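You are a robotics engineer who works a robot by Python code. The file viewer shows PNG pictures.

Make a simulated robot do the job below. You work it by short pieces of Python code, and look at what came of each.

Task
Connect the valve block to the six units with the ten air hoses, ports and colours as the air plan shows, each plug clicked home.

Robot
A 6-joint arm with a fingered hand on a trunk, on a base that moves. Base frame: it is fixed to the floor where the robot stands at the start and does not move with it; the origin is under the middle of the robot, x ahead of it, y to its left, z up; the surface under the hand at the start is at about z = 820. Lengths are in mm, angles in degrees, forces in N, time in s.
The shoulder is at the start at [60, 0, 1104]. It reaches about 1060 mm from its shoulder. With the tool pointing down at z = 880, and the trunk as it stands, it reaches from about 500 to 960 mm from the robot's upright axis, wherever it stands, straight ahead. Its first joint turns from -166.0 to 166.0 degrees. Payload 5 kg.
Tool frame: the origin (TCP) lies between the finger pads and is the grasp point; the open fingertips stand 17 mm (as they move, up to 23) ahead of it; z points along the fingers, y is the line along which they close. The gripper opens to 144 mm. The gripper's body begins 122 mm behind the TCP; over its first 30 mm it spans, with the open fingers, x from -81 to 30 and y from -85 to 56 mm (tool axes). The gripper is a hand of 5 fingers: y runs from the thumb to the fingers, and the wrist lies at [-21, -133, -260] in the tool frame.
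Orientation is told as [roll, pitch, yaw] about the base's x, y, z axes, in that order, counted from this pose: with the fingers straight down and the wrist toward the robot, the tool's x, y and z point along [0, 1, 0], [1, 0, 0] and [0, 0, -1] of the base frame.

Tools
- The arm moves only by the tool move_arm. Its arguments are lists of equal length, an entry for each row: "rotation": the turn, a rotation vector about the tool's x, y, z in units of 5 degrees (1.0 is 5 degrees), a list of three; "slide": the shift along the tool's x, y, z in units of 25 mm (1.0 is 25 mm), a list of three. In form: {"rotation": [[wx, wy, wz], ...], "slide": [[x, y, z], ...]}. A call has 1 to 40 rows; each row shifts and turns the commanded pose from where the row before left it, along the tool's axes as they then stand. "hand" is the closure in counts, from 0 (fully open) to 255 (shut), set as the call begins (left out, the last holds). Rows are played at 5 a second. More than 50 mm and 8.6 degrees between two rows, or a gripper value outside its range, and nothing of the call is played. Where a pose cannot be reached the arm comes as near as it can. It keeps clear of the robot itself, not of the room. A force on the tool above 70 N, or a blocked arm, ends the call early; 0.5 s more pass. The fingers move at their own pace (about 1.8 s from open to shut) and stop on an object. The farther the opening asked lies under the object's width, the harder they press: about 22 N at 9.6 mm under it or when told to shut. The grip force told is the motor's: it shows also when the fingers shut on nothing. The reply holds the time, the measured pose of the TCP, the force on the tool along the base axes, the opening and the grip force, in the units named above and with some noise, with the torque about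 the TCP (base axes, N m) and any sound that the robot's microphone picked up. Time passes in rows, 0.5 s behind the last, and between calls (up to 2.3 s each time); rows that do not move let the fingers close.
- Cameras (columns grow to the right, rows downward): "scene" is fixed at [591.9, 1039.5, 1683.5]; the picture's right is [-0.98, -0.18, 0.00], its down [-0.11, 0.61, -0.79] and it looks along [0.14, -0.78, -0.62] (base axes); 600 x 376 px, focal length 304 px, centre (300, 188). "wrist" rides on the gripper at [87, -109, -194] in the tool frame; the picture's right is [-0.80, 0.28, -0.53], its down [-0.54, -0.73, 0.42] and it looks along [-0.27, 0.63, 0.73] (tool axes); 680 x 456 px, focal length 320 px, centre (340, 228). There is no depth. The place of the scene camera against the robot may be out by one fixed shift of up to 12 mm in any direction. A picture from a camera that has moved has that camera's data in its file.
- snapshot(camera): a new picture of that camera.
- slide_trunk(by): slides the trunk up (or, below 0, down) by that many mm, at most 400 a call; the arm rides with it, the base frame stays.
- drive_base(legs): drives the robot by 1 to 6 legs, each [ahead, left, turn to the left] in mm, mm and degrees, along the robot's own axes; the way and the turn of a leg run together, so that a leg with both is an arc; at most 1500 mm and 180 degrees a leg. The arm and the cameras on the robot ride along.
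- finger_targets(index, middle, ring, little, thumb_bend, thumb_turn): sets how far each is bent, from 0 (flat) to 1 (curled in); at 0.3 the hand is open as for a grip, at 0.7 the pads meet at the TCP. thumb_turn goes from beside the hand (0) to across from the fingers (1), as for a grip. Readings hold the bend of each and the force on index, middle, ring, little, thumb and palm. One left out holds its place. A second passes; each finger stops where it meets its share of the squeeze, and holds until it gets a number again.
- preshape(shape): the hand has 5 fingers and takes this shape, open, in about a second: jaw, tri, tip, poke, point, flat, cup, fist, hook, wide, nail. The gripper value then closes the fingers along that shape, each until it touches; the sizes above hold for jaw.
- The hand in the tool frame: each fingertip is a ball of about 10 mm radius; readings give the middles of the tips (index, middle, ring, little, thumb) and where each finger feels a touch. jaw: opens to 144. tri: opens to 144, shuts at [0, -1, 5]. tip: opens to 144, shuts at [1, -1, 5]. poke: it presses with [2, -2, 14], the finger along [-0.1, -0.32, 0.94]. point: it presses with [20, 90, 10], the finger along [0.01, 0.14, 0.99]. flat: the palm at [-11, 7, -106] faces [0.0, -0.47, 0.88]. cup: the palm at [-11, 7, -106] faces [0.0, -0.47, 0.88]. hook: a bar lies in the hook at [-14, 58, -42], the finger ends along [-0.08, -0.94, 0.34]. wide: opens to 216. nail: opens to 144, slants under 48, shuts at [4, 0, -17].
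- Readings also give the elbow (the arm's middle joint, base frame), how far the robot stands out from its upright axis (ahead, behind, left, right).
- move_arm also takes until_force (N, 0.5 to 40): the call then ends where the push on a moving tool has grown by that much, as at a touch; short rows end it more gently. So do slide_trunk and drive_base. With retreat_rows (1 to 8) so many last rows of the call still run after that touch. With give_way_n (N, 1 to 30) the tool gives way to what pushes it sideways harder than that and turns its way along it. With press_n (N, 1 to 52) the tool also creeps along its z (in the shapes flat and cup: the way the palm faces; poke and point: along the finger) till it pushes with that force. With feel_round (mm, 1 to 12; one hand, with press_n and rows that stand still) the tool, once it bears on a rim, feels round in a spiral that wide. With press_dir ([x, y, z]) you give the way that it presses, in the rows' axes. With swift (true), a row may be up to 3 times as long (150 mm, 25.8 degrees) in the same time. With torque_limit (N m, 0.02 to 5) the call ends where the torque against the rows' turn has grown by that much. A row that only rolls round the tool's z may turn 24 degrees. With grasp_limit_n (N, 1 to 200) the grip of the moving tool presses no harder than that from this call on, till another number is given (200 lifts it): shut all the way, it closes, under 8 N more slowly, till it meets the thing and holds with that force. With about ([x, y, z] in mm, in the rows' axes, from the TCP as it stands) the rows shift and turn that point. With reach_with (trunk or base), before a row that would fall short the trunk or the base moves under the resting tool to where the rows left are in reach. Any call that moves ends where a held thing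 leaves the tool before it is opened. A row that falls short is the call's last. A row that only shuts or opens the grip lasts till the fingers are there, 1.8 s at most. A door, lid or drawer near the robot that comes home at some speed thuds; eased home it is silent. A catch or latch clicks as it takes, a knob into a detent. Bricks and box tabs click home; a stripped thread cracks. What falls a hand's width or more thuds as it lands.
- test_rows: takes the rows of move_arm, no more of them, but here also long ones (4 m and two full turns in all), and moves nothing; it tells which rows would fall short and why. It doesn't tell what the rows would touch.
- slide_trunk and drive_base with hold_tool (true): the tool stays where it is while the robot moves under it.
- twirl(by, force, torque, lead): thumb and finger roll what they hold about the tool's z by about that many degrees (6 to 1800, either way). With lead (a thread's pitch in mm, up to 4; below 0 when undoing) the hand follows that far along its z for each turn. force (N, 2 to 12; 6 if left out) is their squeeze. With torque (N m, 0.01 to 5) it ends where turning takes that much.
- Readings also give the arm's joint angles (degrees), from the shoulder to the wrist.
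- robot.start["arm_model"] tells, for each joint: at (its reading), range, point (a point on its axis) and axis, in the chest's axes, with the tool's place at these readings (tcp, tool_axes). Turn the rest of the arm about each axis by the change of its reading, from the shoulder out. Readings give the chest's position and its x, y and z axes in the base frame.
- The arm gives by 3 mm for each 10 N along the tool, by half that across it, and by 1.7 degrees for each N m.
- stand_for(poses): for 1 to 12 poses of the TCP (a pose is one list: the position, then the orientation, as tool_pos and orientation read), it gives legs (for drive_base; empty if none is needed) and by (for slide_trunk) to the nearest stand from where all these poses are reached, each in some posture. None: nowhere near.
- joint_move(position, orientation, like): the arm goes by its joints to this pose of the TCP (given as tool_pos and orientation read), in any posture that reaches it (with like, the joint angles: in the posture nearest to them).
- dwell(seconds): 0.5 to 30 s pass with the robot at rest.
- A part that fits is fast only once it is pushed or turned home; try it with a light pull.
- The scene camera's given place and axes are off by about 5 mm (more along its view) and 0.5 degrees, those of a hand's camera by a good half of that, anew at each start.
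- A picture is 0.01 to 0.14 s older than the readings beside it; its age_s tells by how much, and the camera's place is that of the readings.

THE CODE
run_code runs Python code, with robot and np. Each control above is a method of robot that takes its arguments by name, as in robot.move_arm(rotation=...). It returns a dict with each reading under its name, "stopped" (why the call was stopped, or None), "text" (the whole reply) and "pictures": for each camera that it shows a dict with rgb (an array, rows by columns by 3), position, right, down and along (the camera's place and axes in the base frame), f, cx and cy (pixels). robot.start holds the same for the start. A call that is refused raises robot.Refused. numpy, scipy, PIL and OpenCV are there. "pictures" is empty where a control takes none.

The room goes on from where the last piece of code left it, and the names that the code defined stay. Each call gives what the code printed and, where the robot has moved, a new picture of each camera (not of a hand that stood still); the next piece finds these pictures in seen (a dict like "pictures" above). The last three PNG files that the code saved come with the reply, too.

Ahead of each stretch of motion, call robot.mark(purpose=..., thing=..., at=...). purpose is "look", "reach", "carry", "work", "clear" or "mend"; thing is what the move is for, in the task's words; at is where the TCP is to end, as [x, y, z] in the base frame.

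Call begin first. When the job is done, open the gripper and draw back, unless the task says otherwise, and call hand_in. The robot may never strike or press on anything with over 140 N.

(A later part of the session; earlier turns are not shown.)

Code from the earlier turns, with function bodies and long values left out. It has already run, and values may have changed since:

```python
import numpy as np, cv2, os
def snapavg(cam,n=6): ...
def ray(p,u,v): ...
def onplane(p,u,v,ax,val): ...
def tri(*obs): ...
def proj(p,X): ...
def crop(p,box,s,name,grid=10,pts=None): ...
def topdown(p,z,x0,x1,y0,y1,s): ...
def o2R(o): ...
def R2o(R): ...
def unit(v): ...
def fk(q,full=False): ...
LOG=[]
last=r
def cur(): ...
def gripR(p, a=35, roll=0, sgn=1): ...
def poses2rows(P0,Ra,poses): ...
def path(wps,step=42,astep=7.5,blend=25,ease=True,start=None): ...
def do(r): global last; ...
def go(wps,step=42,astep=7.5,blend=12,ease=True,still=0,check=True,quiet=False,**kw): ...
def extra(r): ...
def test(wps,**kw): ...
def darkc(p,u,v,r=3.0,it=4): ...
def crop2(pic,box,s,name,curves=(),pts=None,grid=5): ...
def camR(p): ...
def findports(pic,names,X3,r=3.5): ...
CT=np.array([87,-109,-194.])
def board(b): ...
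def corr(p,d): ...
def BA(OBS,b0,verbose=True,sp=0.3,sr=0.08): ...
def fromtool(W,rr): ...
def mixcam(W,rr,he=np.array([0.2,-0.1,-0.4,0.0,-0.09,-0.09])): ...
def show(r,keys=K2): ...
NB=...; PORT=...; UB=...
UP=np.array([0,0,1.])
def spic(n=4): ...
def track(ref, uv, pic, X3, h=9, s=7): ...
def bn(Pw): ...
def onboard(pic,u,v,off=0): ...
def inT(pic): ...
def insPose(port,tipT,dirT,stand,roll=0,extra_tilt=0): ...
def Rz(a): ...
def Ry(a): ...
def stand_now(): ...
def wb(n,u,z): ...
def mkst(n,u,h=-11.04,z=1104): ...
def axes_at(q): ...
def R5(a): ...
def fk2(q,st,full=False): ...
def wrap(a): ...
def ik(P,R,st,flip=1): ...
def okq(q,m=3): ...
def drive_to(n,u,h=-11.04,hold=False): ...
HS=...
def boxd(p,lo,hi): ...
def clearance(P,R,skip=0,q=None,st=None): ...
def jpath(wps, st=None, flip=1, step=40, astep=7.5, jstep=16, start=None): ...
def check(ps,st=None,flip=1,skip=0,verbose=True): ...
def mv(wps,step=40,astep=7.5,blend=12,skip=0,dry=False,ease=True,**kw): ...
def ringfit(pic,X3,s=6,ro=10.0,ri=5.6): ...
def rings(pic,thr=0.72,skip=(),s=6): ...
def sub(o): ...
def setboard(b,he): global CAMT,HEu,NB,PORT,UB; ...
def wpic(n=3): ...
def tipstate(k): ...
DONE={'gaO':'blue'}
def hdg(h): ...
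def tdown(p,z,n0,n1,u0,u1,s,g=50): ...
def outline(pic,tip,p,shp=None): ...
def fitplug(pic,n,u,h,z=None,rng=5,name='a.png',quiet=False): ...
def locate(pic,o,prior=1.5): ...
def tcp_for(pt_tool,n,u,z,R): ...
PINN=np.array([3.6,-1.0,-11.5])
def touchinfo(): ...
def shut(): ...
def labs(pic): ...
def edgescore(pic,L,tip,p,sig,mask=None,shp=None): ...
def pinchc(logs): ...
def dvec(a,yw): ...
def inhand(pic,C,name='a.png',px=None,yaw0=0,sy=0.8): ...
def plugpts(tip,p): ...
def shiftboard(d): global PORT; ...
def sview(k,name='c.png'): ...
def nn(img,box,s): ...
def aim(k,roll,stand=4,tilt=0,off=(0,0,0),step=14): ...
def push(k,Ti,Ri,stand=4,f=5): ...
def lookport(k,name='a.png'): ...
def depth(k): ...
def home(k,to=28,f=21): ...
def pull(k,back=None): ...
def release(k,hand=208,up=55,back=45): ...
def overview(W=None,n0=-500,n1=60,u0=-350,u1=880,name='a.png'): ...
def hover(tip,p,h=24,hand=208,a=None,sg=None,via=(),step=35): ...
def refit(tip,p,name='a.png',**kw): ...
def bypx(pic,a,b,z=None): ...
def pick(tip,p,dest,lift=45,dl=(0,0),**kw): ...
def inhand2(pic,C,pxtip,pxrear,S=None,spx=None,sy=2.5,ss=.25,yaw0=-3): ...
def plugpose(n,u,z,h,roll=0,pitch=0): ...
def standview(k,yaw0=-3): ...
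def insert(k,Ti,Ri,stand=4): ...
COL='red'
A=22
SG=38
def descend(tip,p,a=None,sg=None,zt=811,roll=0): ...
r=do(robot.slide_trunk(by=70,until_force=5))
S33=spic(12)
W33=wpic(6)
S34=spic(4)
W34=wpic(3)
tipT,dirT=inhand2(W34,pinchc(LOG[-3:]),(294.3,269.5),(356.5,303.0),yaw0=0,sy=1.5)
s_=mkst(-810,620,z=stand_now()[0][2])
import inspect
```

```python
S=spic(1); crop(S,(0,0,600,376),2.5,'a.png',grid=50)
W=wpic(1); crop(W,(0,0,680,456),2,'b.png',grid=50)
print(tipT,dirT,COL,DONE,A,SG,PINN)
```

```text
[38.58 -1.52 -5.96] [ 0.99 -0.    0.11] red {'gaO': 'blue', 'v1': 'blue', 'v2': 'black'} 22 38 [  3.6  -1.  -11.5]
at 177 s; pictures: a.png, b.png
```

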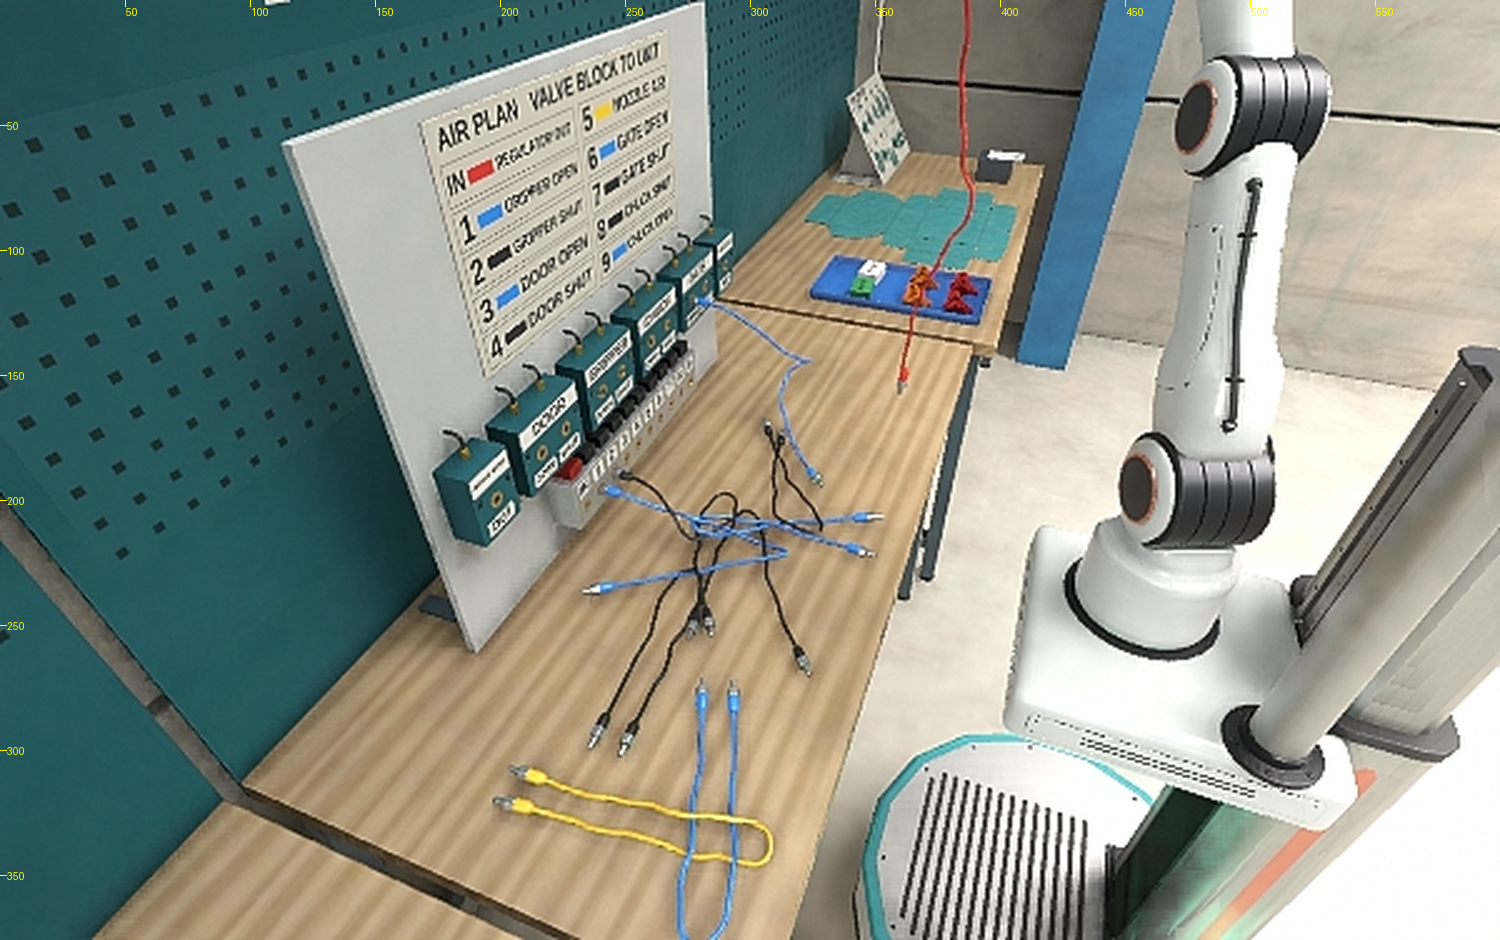

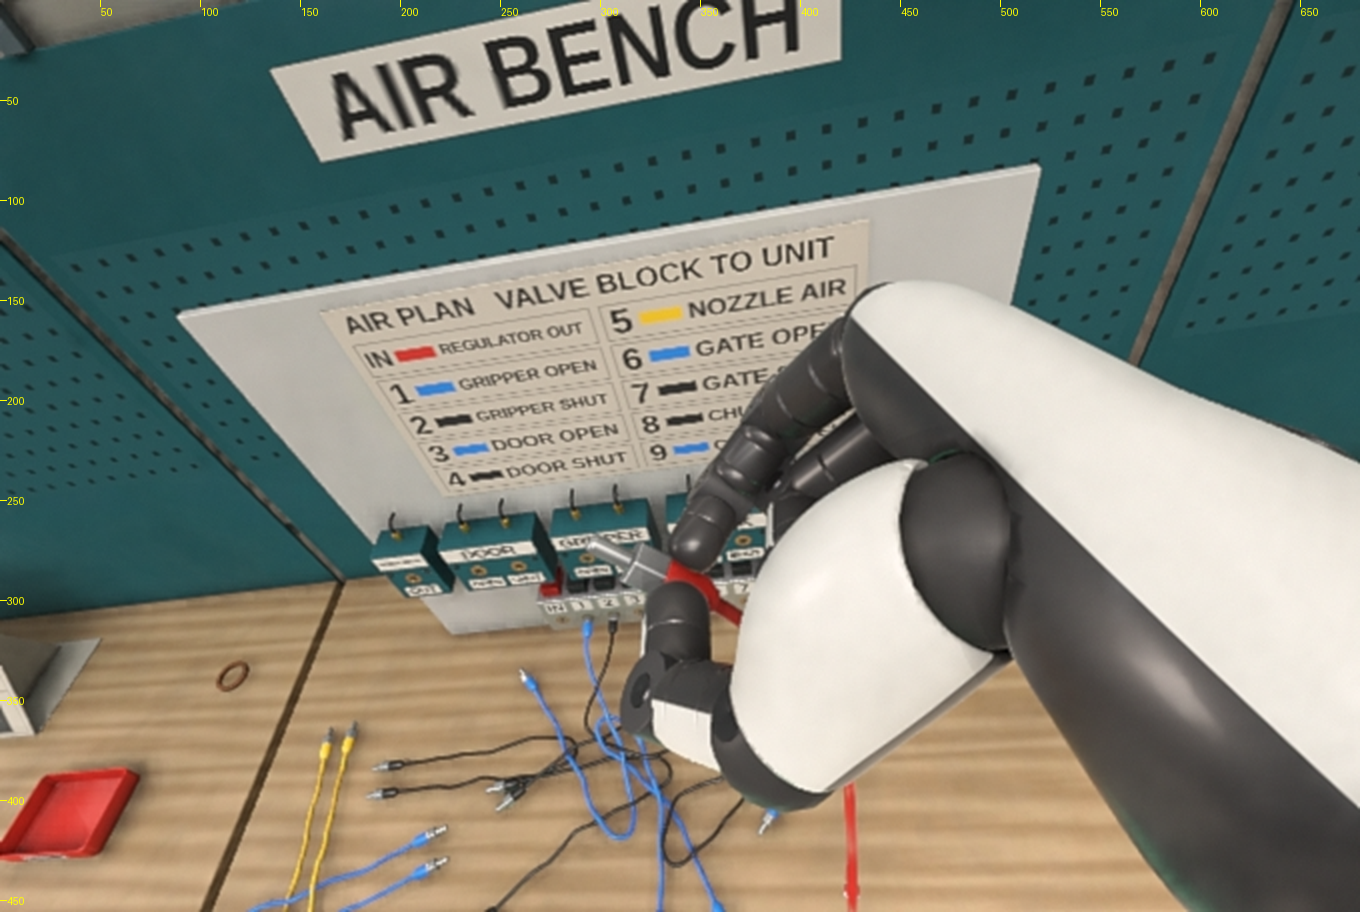

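```python
robot.mark(purpose='carry',thing='red hose plug to REGULATOR OUT',at=(PORT['reg']-60*NB).round().tolist())
r=drive_to(-810,620)
wp=[plugpose(-300,600,1560,40,0,40)+('o',),plugpose(-60,830,1500,20,0,50)+('o',)]
print(mv(wp,step=30,dry=True))
```

```text
clock: 179.5 | tool_pos: [595.4, 265.5, 1583.3] | orientation: [44.5, 0.1, -28.7] | force: [0.1, -1.0, -1.1] | wrist_torque: [0.07, -0.03, -0.05] | grip_width: 5.6 | gripper_force: 21.9 | finger forces: [20.0, 0.1, 0.0, 0.0, 20.8, 0.1] | fingertips: [[4.0, 12.9, -14.7], [-12.0, -2.5, -82.8], [-35.8, -5.8, -93.1], [-51.9, -7.6, -101.3], [4.7, -17.0, -18.7]] | touch: [[0.8, 6.2, -10.0], None, None, None, [0.8, -7.9, -9.6]]
  base [237.5, 626.9, -11.0] [-806.47  617.14    0.  ] [68.0, 18.4, 0.0, 38.0, 4.3, 143.9, -61.3] 
CHECK True 23 rows; qmin [-31. -28.   0.  42. -74.  69. -57.] qmax [ 66.  15.   0.  93.   3. 141. 111.] dq 11.0 clear (np.float64(185.1), ('board', 4)) row 21
True
at 180 s; pictures: scene, wrist
```

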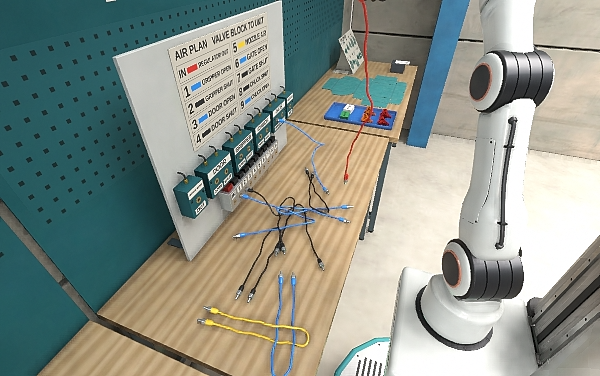

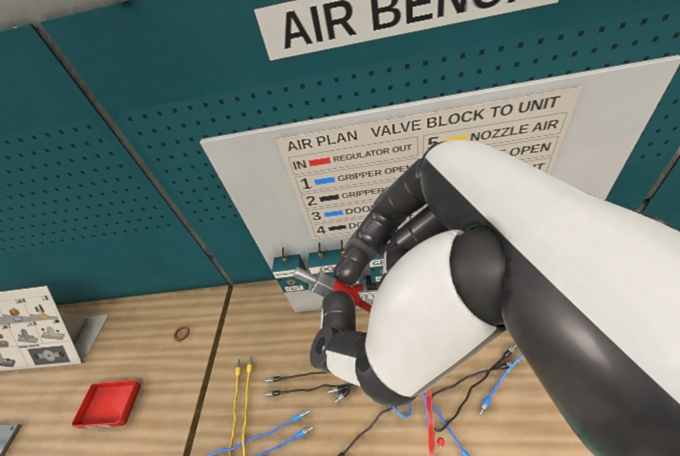

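```python
wp=[plugpose(-300,600,1560,40,0,40)+('o',),plugpose(-50,830,1500,20,0,50)+('o',)]
r=mv(wp,step=26,astep=5)
for i in range(3):
    S=spic(1); crop(S,(60,0,400,376),2.2,f'{"abc"[i]}.png',grid=50)
```

```text
CHECK True 26 rows; qmin [-31. -28.   0.  41. -74.  70. -58.] qmax [ 66.  16.   0.  93.   3. 142. 110.] dq 10.0 clear (np.float64(178.8), ('board', 4)) row 23
clock: 190.0 | tool_pos: [1032.9, 695.3, 1486.2] | orientation: [56.4, 0.0, -80.5] | force: [-0.1, 0.5, -0.8] | wrist_torque: [0.01, -0.06, 0.02] | grip_width: 5.6 | gripper_force: 21.8 | finger forces: [21.2, 0.0, 0.0, 0.1, 20.3, 0.1] | fingertips: [[4.7, 13.3, -15.1], [-12.0, -2.5, -82.8], [-35.8, -5.8, -93.1], [-51.9, -7.6, -101.3], [2.9, -16.2, -17.8]] | touch: [[1.4, 6.0, -8.8], None, None, None, [2.3, -8.7, -10.4]]
at 193 s; pictures: scene, wrist, a.png, b.png, c.png
```

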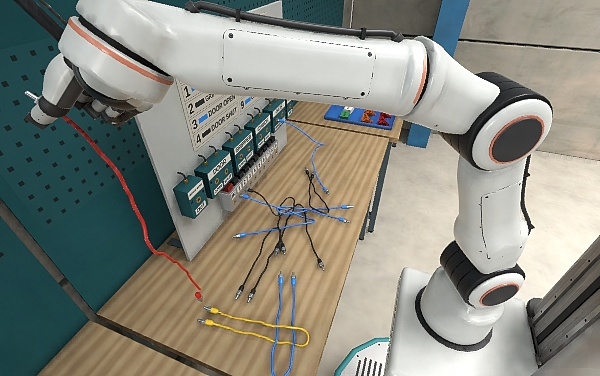

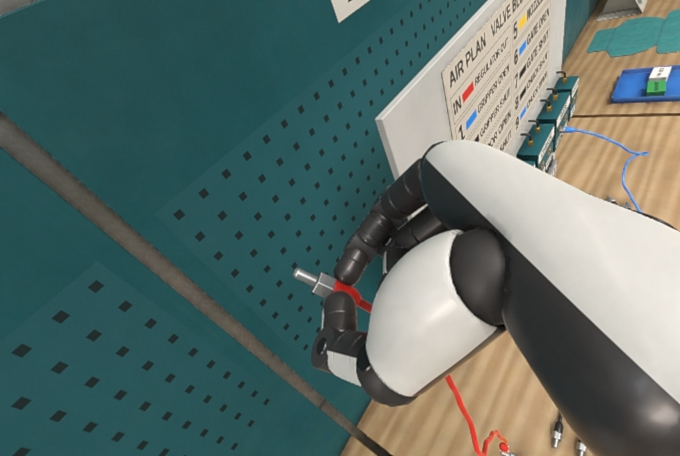

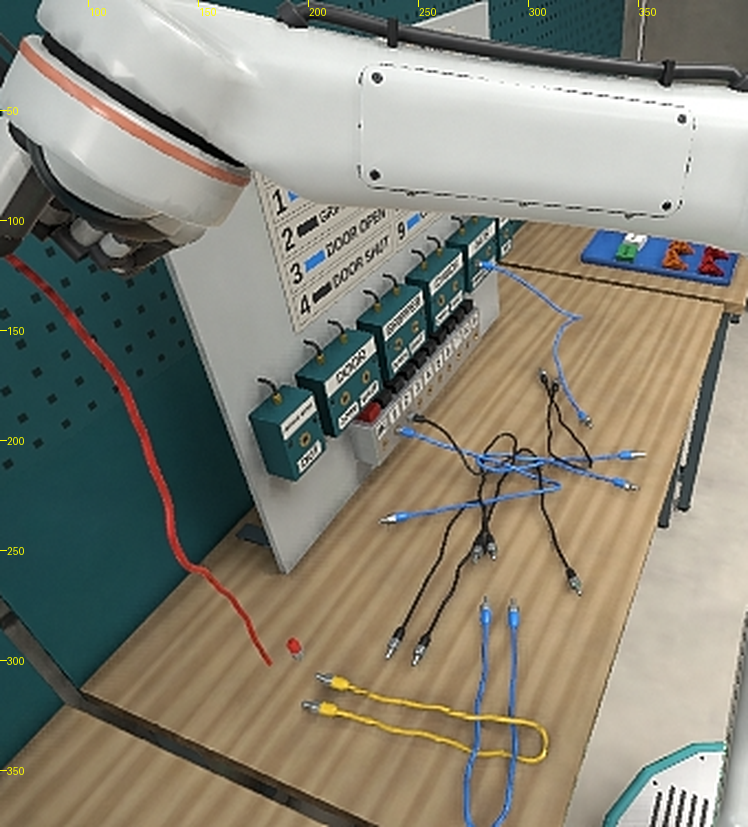

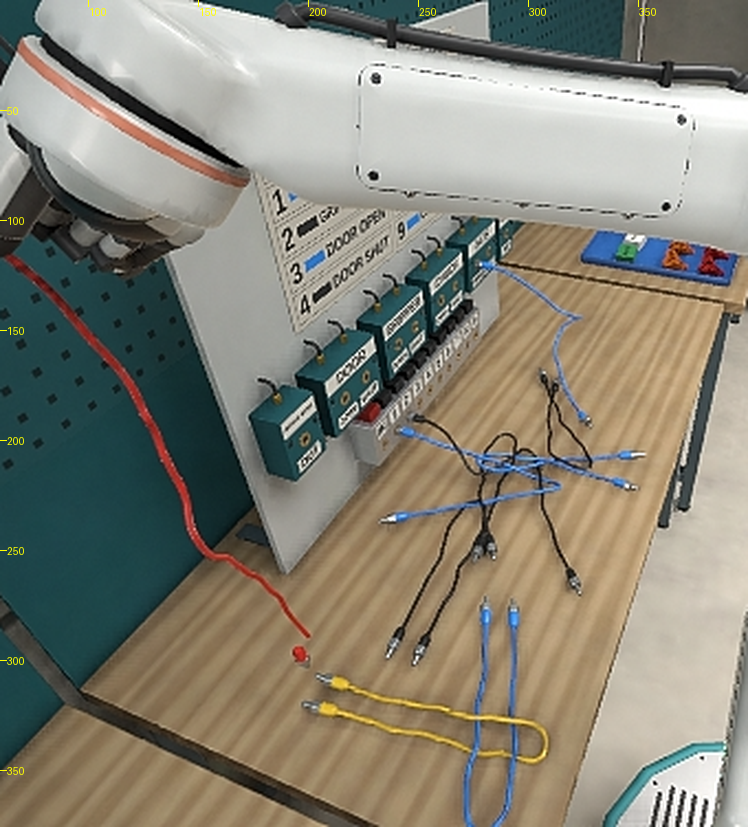

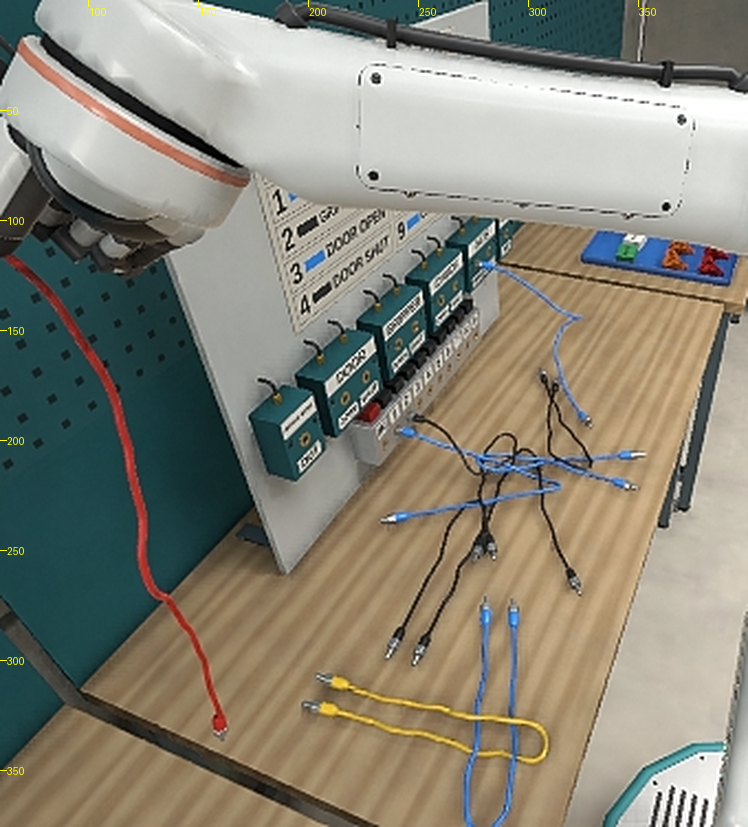

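```python
print(bn(onplane(S,183,310,2,885)))
wp=[plugpose(20,850,1490,20,0,50)+('o',),plugpose(20,850,1425,20,0,50)+('o',)]
print(mv(wp,step=14,astep=5,dry=True))
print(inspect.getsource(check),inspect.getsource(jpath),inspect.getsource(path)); print(HS)
```

```text
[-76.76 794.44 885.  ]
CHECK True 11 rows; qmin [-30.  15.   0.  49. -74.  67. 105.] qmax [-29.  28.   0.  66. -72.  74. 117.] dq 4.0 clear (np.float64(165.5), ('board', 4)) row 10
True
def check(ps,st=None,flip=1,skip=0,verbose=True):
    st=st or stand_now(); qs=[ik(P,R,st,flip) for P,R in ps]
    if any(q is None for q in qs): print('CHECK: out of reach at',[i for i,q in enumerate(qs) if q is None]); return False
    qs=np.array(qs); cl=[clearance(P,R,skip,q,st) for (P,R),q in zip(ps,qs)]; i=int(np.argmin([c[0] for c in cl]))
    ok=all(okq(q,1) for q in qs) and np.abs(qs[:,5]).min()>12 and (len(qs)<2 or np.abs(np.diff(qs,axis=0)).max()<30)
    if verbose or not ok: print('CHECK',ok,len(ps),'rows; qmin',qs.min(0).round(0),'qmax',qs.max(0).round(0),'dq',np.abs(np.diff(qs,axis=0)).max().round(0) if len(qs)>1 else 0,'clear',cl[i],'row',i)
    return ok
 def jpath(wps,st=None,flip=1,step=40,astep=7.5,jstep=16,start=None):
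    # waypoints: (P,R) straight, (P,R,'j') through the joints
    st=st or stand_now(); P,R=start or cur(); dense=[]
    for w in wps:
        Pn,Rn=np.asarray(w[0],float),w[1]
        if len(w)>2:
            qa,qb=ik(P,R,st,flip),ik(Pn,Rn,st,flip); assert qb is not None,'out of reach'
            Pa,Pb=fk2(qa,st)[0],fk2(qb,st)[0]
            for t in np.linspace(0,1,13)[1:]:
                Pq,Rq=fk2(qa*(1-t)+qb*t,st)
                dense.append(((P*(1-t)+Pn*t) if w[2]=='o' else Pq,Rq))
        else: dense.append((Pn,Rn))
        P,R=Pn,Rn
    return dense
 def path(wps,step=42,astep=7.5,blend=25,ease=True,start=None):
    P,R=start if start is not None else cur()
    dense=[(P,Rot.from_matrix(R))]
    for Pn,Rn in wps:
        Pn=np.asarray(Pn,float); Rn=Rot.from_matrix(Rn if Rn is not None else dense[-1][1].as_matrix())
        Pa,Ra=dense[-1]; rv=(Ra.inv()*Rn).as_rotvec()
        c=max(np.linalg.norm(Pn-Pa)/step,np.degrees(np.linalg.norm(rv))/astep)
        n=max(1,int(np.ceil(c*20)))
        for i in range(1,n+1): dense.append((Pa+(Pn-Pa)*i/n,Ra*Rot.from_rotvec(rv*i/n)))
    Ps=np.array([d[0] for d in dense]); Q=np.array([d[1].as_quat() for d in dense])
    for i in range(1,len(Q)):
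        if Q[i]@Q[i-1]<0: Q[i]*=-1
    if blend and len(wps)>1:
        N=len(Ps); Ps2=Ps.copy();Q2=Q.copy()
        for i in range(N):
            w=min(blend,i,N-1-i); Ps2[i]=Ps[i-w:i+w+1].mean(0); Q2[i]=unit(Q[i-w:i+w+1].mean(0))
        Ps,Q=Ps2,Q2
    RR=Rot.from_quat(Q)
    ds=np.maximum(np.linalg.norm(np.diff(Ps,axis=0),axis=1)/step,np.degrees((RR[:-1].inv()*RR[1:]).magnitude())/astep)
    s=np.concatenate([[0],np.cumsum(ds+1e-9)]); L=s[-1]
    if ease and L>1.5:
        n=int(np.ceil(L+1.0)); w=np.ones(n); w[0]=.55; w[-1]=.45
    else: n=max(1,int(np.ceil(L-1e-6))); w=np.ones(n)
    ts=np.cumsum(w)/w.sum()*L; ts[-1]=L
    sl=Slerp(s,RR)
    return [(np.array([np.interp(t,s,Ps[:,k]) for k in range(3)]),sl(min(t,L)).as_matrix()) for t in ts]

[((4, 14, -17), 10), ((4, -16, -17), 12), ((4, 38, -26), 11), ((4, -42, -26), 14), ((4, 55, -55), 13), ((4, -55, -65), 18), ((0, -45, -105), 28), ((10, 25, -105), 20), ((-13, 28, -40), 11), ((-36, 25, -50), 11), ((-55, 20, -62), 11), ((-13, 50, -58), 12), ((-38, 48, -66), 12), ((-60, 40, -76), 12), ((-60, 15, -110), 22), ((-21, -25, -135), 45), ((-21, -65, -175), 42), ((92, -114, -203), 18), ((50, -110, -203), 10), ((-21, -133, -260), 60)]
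at 196 s; pictures: scene, wrist
```

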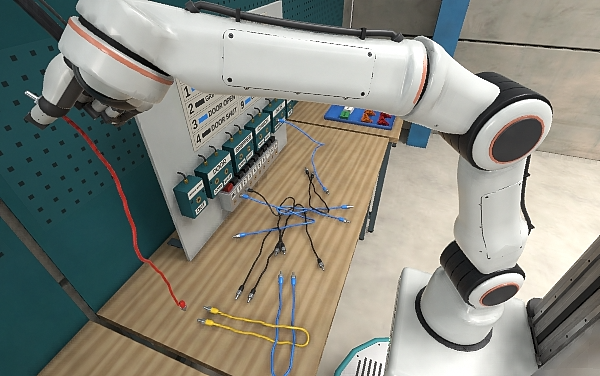

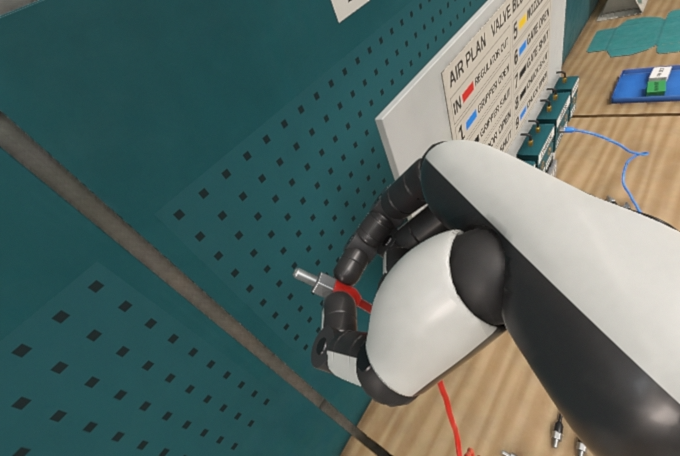

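```python
wp=[plugpose(20,850,1490,20,0,50)+('o',),plugpose(20,850,1425,20,0,50)+('o',),plugpose(-40,790,1340,18,0,42)+('o',)]
r=mv(wp,step=16,astep=5)
S=spic(1); crop(S,(60,0,400,376),2.2,'a.png',grid=50)
```

```text
CHECK True 18 rows; qmin [-30.  14.   0.  50. -74.  64. 105.] qmax [-26.  27.   0.  85. -72.  75. 122.] dq 4.0 clear (np.float64(141.9), ('board', 4)) row 17
clock: 204.1 | tool_pos: [1032.8, 654.2, 1326.8] | orientation: [48.2, 0.0, -83.1] | force: [0.3, -0.2, -0.4] | wrist_torque: [-0.02, -0.04, -0.02] | grip_width: 7.1 | gripper_force: 9.6 | finger forces: [8.3, 0.0, 0.0, 0.0, 8.0, 0.1] | fingertips: [[4.9, 11.9, -15.9], [-12.0, -2.5, -82.8], [-35.8, -5.8, -93.1], [-51.9, -7.6, -101.3], [3.3, -16.1, -17.8]] | touch: [[1.4, 5.8, -9.5], None, None, None, [1.1, -7.7, -11.8]]
at 204 s; pictures: scene, wrist, a.png
```

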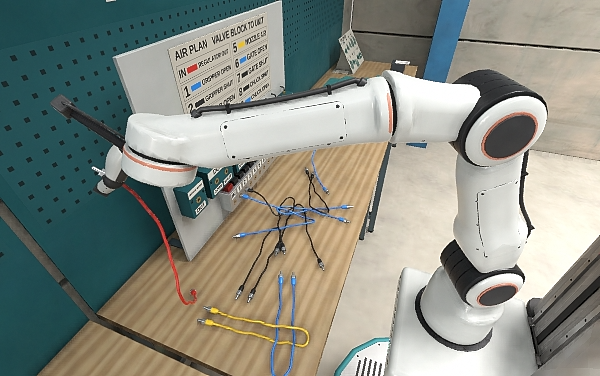

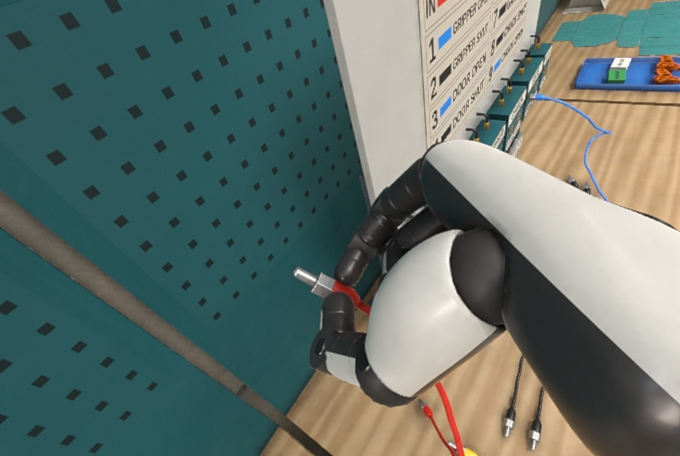

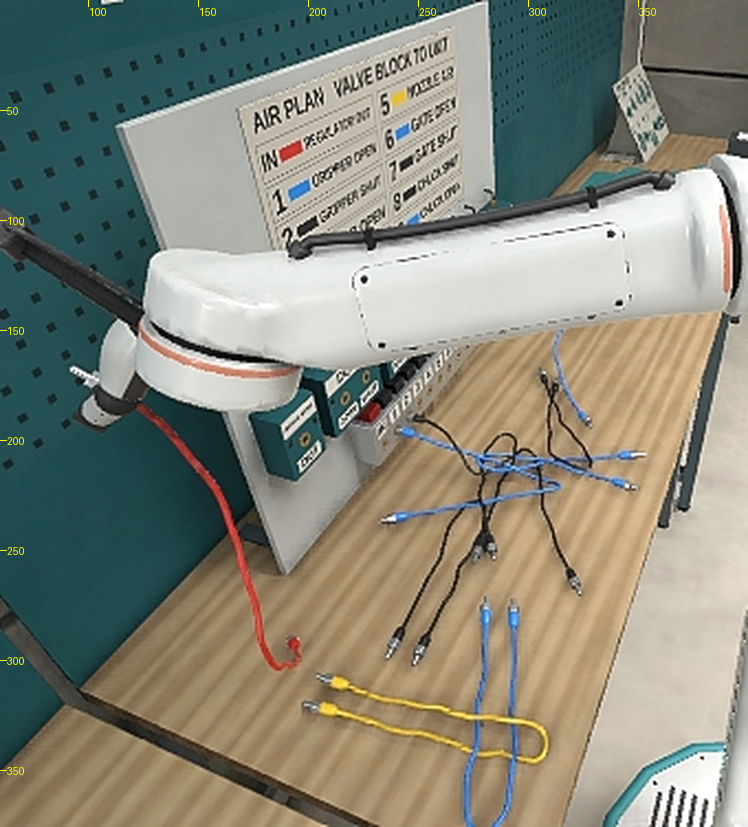

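```python
S=spic(4); W=wpic(2)
tdown(S,826,-300,200,500,950,2).save('a.png'); crop(W,(340,300,600,456),4,'b.png',grid=20)
print(bn(onplane(S,193,292,2,828)),bn(onplane(W['raw'],424,408,2,828)))
t,d=inhand(W,pinchc(LOG[-1:]),name='c.png')
```

```text
[-34.28 711.83 828.  ] [-36.26 719.46 828.  ]
in hand: tip [37.5 -1.  -3. ] station,angle,yaw,dy,dz [37.1 11.9 -0.  -0.   0. ] C [  1.2  -1.  -10.6] score 12.98 px [294.  271.1] [359.  302.1]
at 204 s; pictures: a.png, b.png, c.png
```

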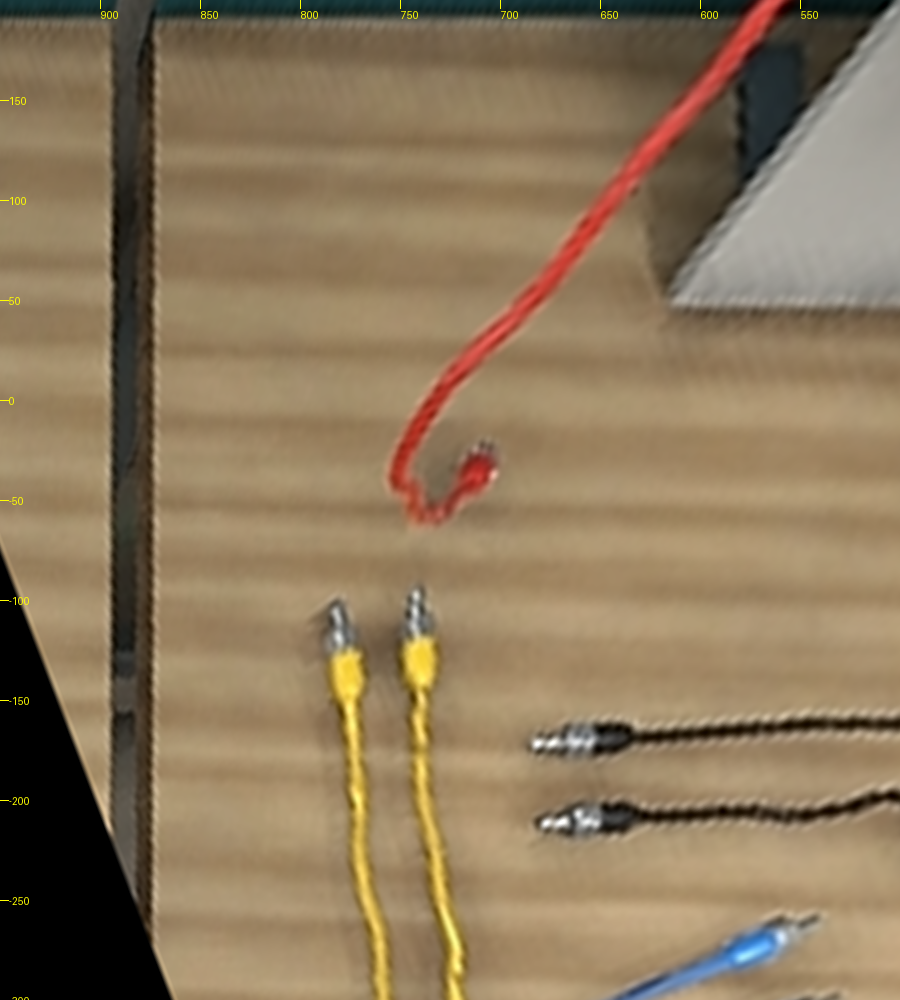

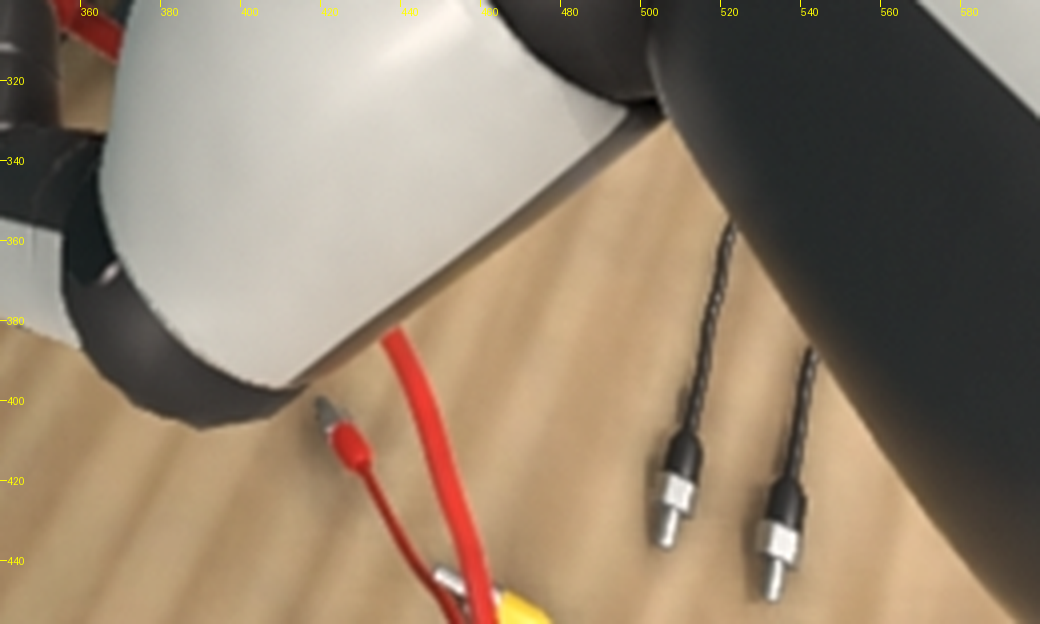

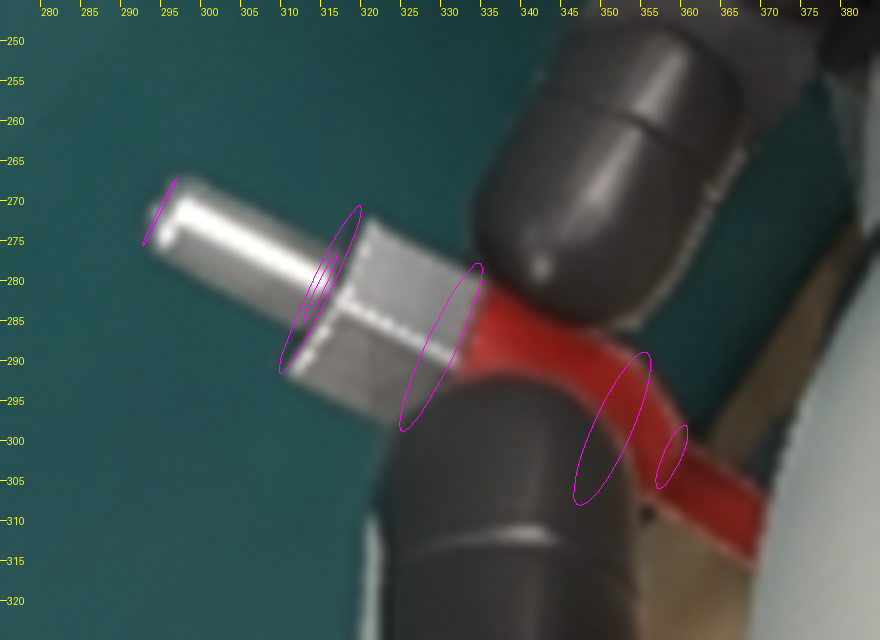

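```python
tipT,dirT=t,d
Ts,Rs=insPose(PORT['reg'],tipT,dirT,32,0,0)
print(clearance(Ts+53*NB,Rs,2), ik(Ts,Rs,stand_now()))
for roll in(-10,-5,0,5,10):
  for tilt in (0,3,6):
    T_,R_=insPose(PORT['reg'],tipT,dirT,-21,roll,tilt); print(roll,tilt,clearance(T_,R_,2),end=' | ')
  print()
wp=[plugpose(-70,720,1200,12,0,22)+('o',),plugpose(-95,610,1100,4,0,5)+('o',),(Ts,Rs)]
print(mv(wp,step=28,astep=6,dry=True))
```

```text
(np.float64(2.7), ('units', 3)) [ -6.33  32.15   0.    83.39 -64.37  76.4   97.78]
-10 0 (np.float64(3.0), ('units', 3)) | -10 3 (np.float64(3.7), ('units', 3)) | -10 6 (np.float64(4.3), ('units', 3)) | 
-5 0 (np.float64(2.9), ('units', 3)) | -5 3 (np.float64(3.6), ('units', 3)) | -5 6 (np.float64(4.2), ('units', 3)) | 
0 0 (np.float64(2.7), ('units', 3)) | 0 3 (np.float64(3.4), ('units', 3)) | 0 6 (np.float64(4.1), ('units', 3)) | 
5 0 (np.float64(2.6), ('units', 3)) | 5 3 (np.float64(3.3), ('units', 3)) | 5 6 (np.float64(4.0), ('units', 3)) | 
10 0 (np.float64(2.6), ('units', 3)) | 10 3 (np.float64(3.3), ('units', 3)) | 10 6 (np.float64(4.0), ('units', 3)) | 
CHECK True 15 rows; qmin [-26.  14.   0.  83. -74.  65.  98.] qmax [ -6.  32.   0.  95. -64.  76. 121.] dq 4.0 clear (np.float64(55.6), ('units', 3)) row 14
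True
at 204 s; pictures: scene, wrist
```

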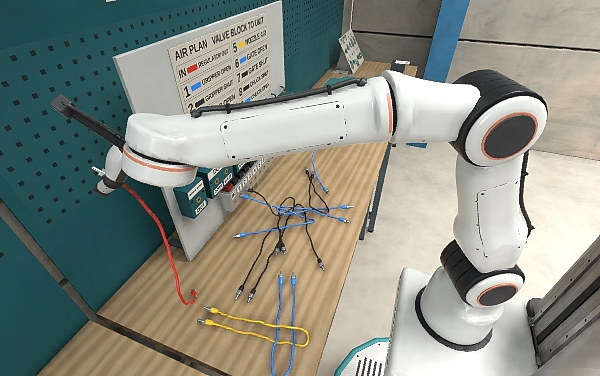

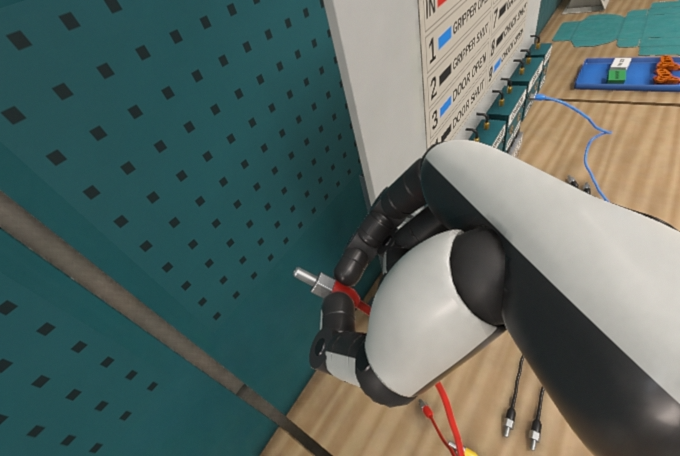

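```python
r=mv(wp,step=28,astep=6,still=1)
W,S,box,dd,t,d=standview('reg',0)
tdown(S,826,-300,200,400,950,2).save('c.png')
```

```text
CHECK True 15 rows; qmin [-26.  14.   0.  83. -74.  65.  98.] qmax [ -6.  32.   0.  95. -64.  76. 121.] dq 4.0 clear (np.float64(55.6), ('units', 3)) row 14
clock: 208.3 | tool_pos: [948.8, 422.2, 1060.0] | orientation: [11.7, -0.2, -100.8] | force: [0.3, 1.0, 0.3] | wrist_torque: [0.03, -0.02, 0.01] | grip_width: 5.9 | gripper_force: 10.4 | finger forces: [8.4, 0.0, 0.1, 0.1, 8.8, 0.0] | fingertips: [[5.5, 11.3, -15.0], [-12.0, -2.5, -82.8], [-35.8, -5.8, -93.1], [-51.9, -7.6, -101.3], [3.0, -15.9, -17.8]] | touch: [[2.0, 4.1, -10.1], None, None, None, [2.4, -7.8, -10.3]]
    v6 [4.5 0.8] 0.74    v8 [-4.5 -2.8] 0.73    doO [-0.8 -0.2] 0.76
board offset [0.6 0.2 0. ]
in hand: tip [37.1 -1.7 -4. ] station,angle,yaw,dy,dz [35.4 10.   0.1  0.   0. ] C [  2.2  -1.8 -10.2] score 10.07 px [294.8 271.8] [359.  303.9]
scene box (195, 194, 225, 210) x25; model tip at [314. 204.]
at 208 s; pictures: scene, wrist, a.png, b.png, c.png
```

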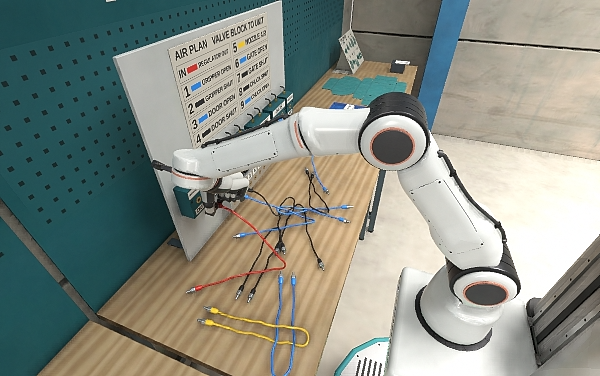

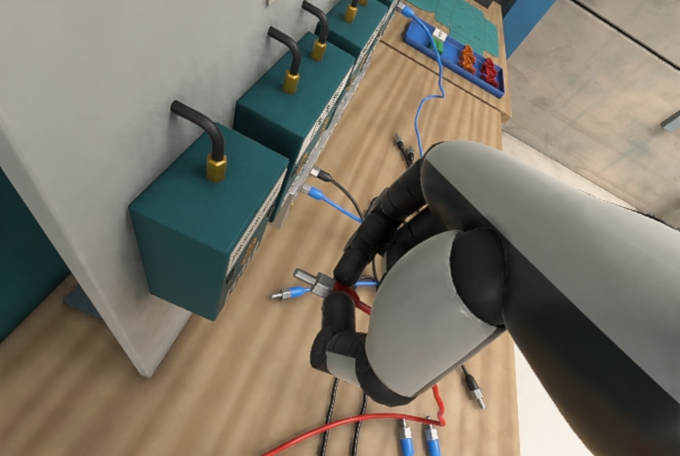

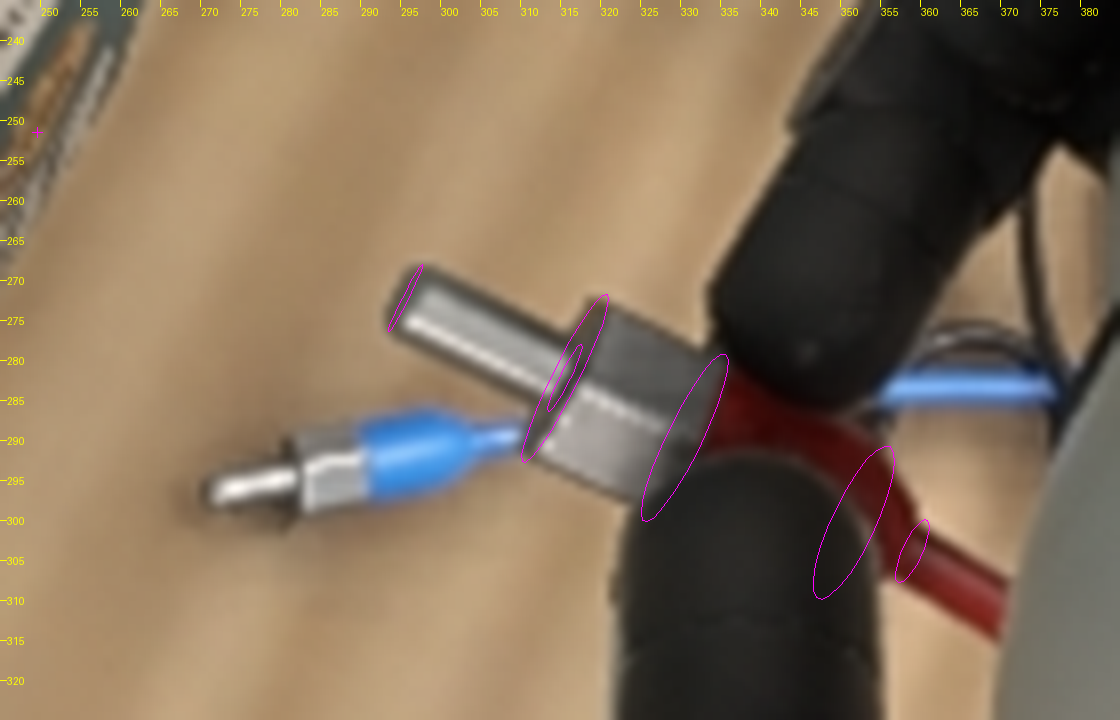

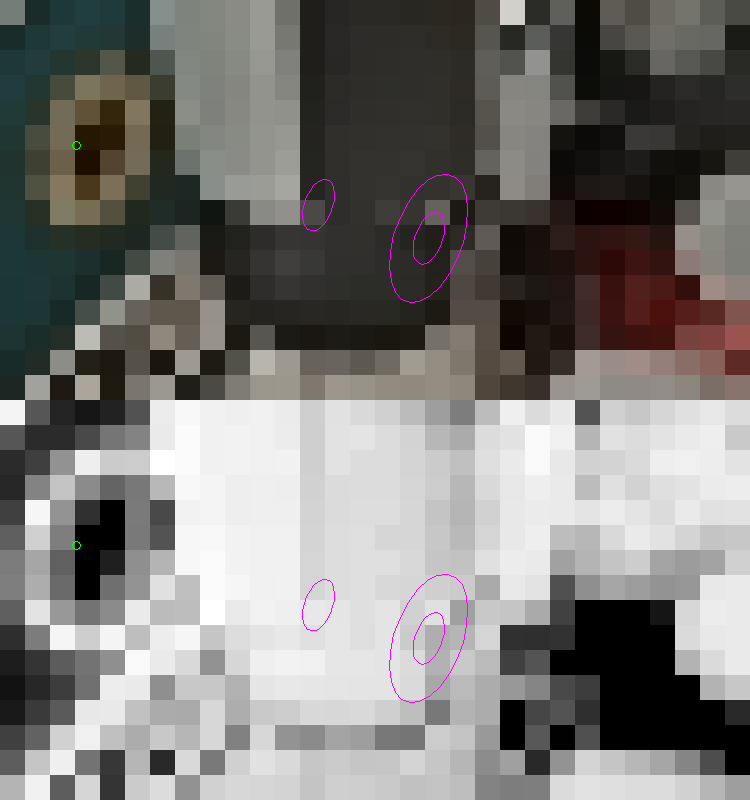

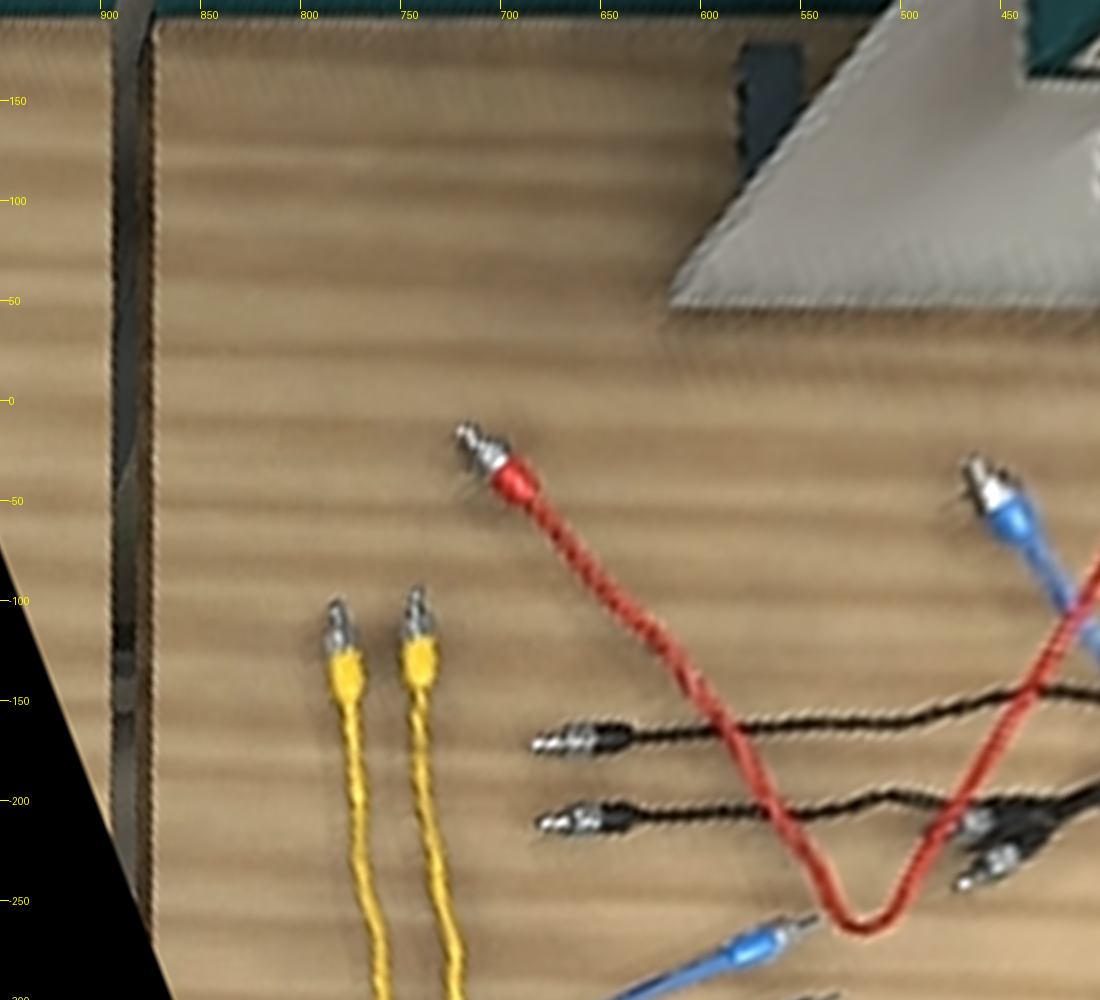

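```python
def circ(c,r): th=np.linspace(0,2*np.pi,33); return c+r*(np.outer(np.cos(th),UB)+np.outer(np.sin(th),UP))
cv=[circ(PORT['reg'],9),circ(PORT['reg'],4)]
crop2(W,(205,165,305,325),6,'a.png',cv,grid=10)
crop2(W,(230,225,275,275),18,'b.png',cv,grid=5)
print({k:bn(v).round(1) for k,v in PORT.items()})
print(bn(W['position']))
```

```text
{'vIN': array([ -0. , 377.2, 916.1]), 'v1': array([  0. , 335.3, 916.1]), 'v2': array([  0. , 293.3, 916.1]), 'v3': array([  0. , 251.4, 916.1]), 'v4': array([ -0. , 209.5, 916.1]), 'v5': array([ -0. , 167.6, 916.1]), 'v6': array([  0. , 125.7, 916.1]), 'v7': array([  0. ,  83.8, 916.1]), 'v8': array([  0. ,  41.9, 916.1]), 'v9': array([  0. ,   0. , 916.1]), 'reg': array([  -0. ,  552.9, 1070.7]), 'doO': array([  -0. ,  453.1, 1070.7]), 'doS': array([  -0. ,  393.6, 1070.7]), 'grO': array([  -0. ,  293.4, 1070.7]), 'grS': array([  -0. ,  233.7, 1070.7]), 'chO': array([  -0. ,  133.9, 1070.7]), 'chS': array([  -0. ,   74. , 1070.7]), 'gaO': array([  -0. ,  -25.9, 1070.7]), 'gaS': array([  -0. ,  -85.9, 1070.7]), 'noz': array([  -0. , -180.7, 1070.7])}
[ -22.93  660.16 1268.12]
at 208 s; pictures: a.png, b.png
```

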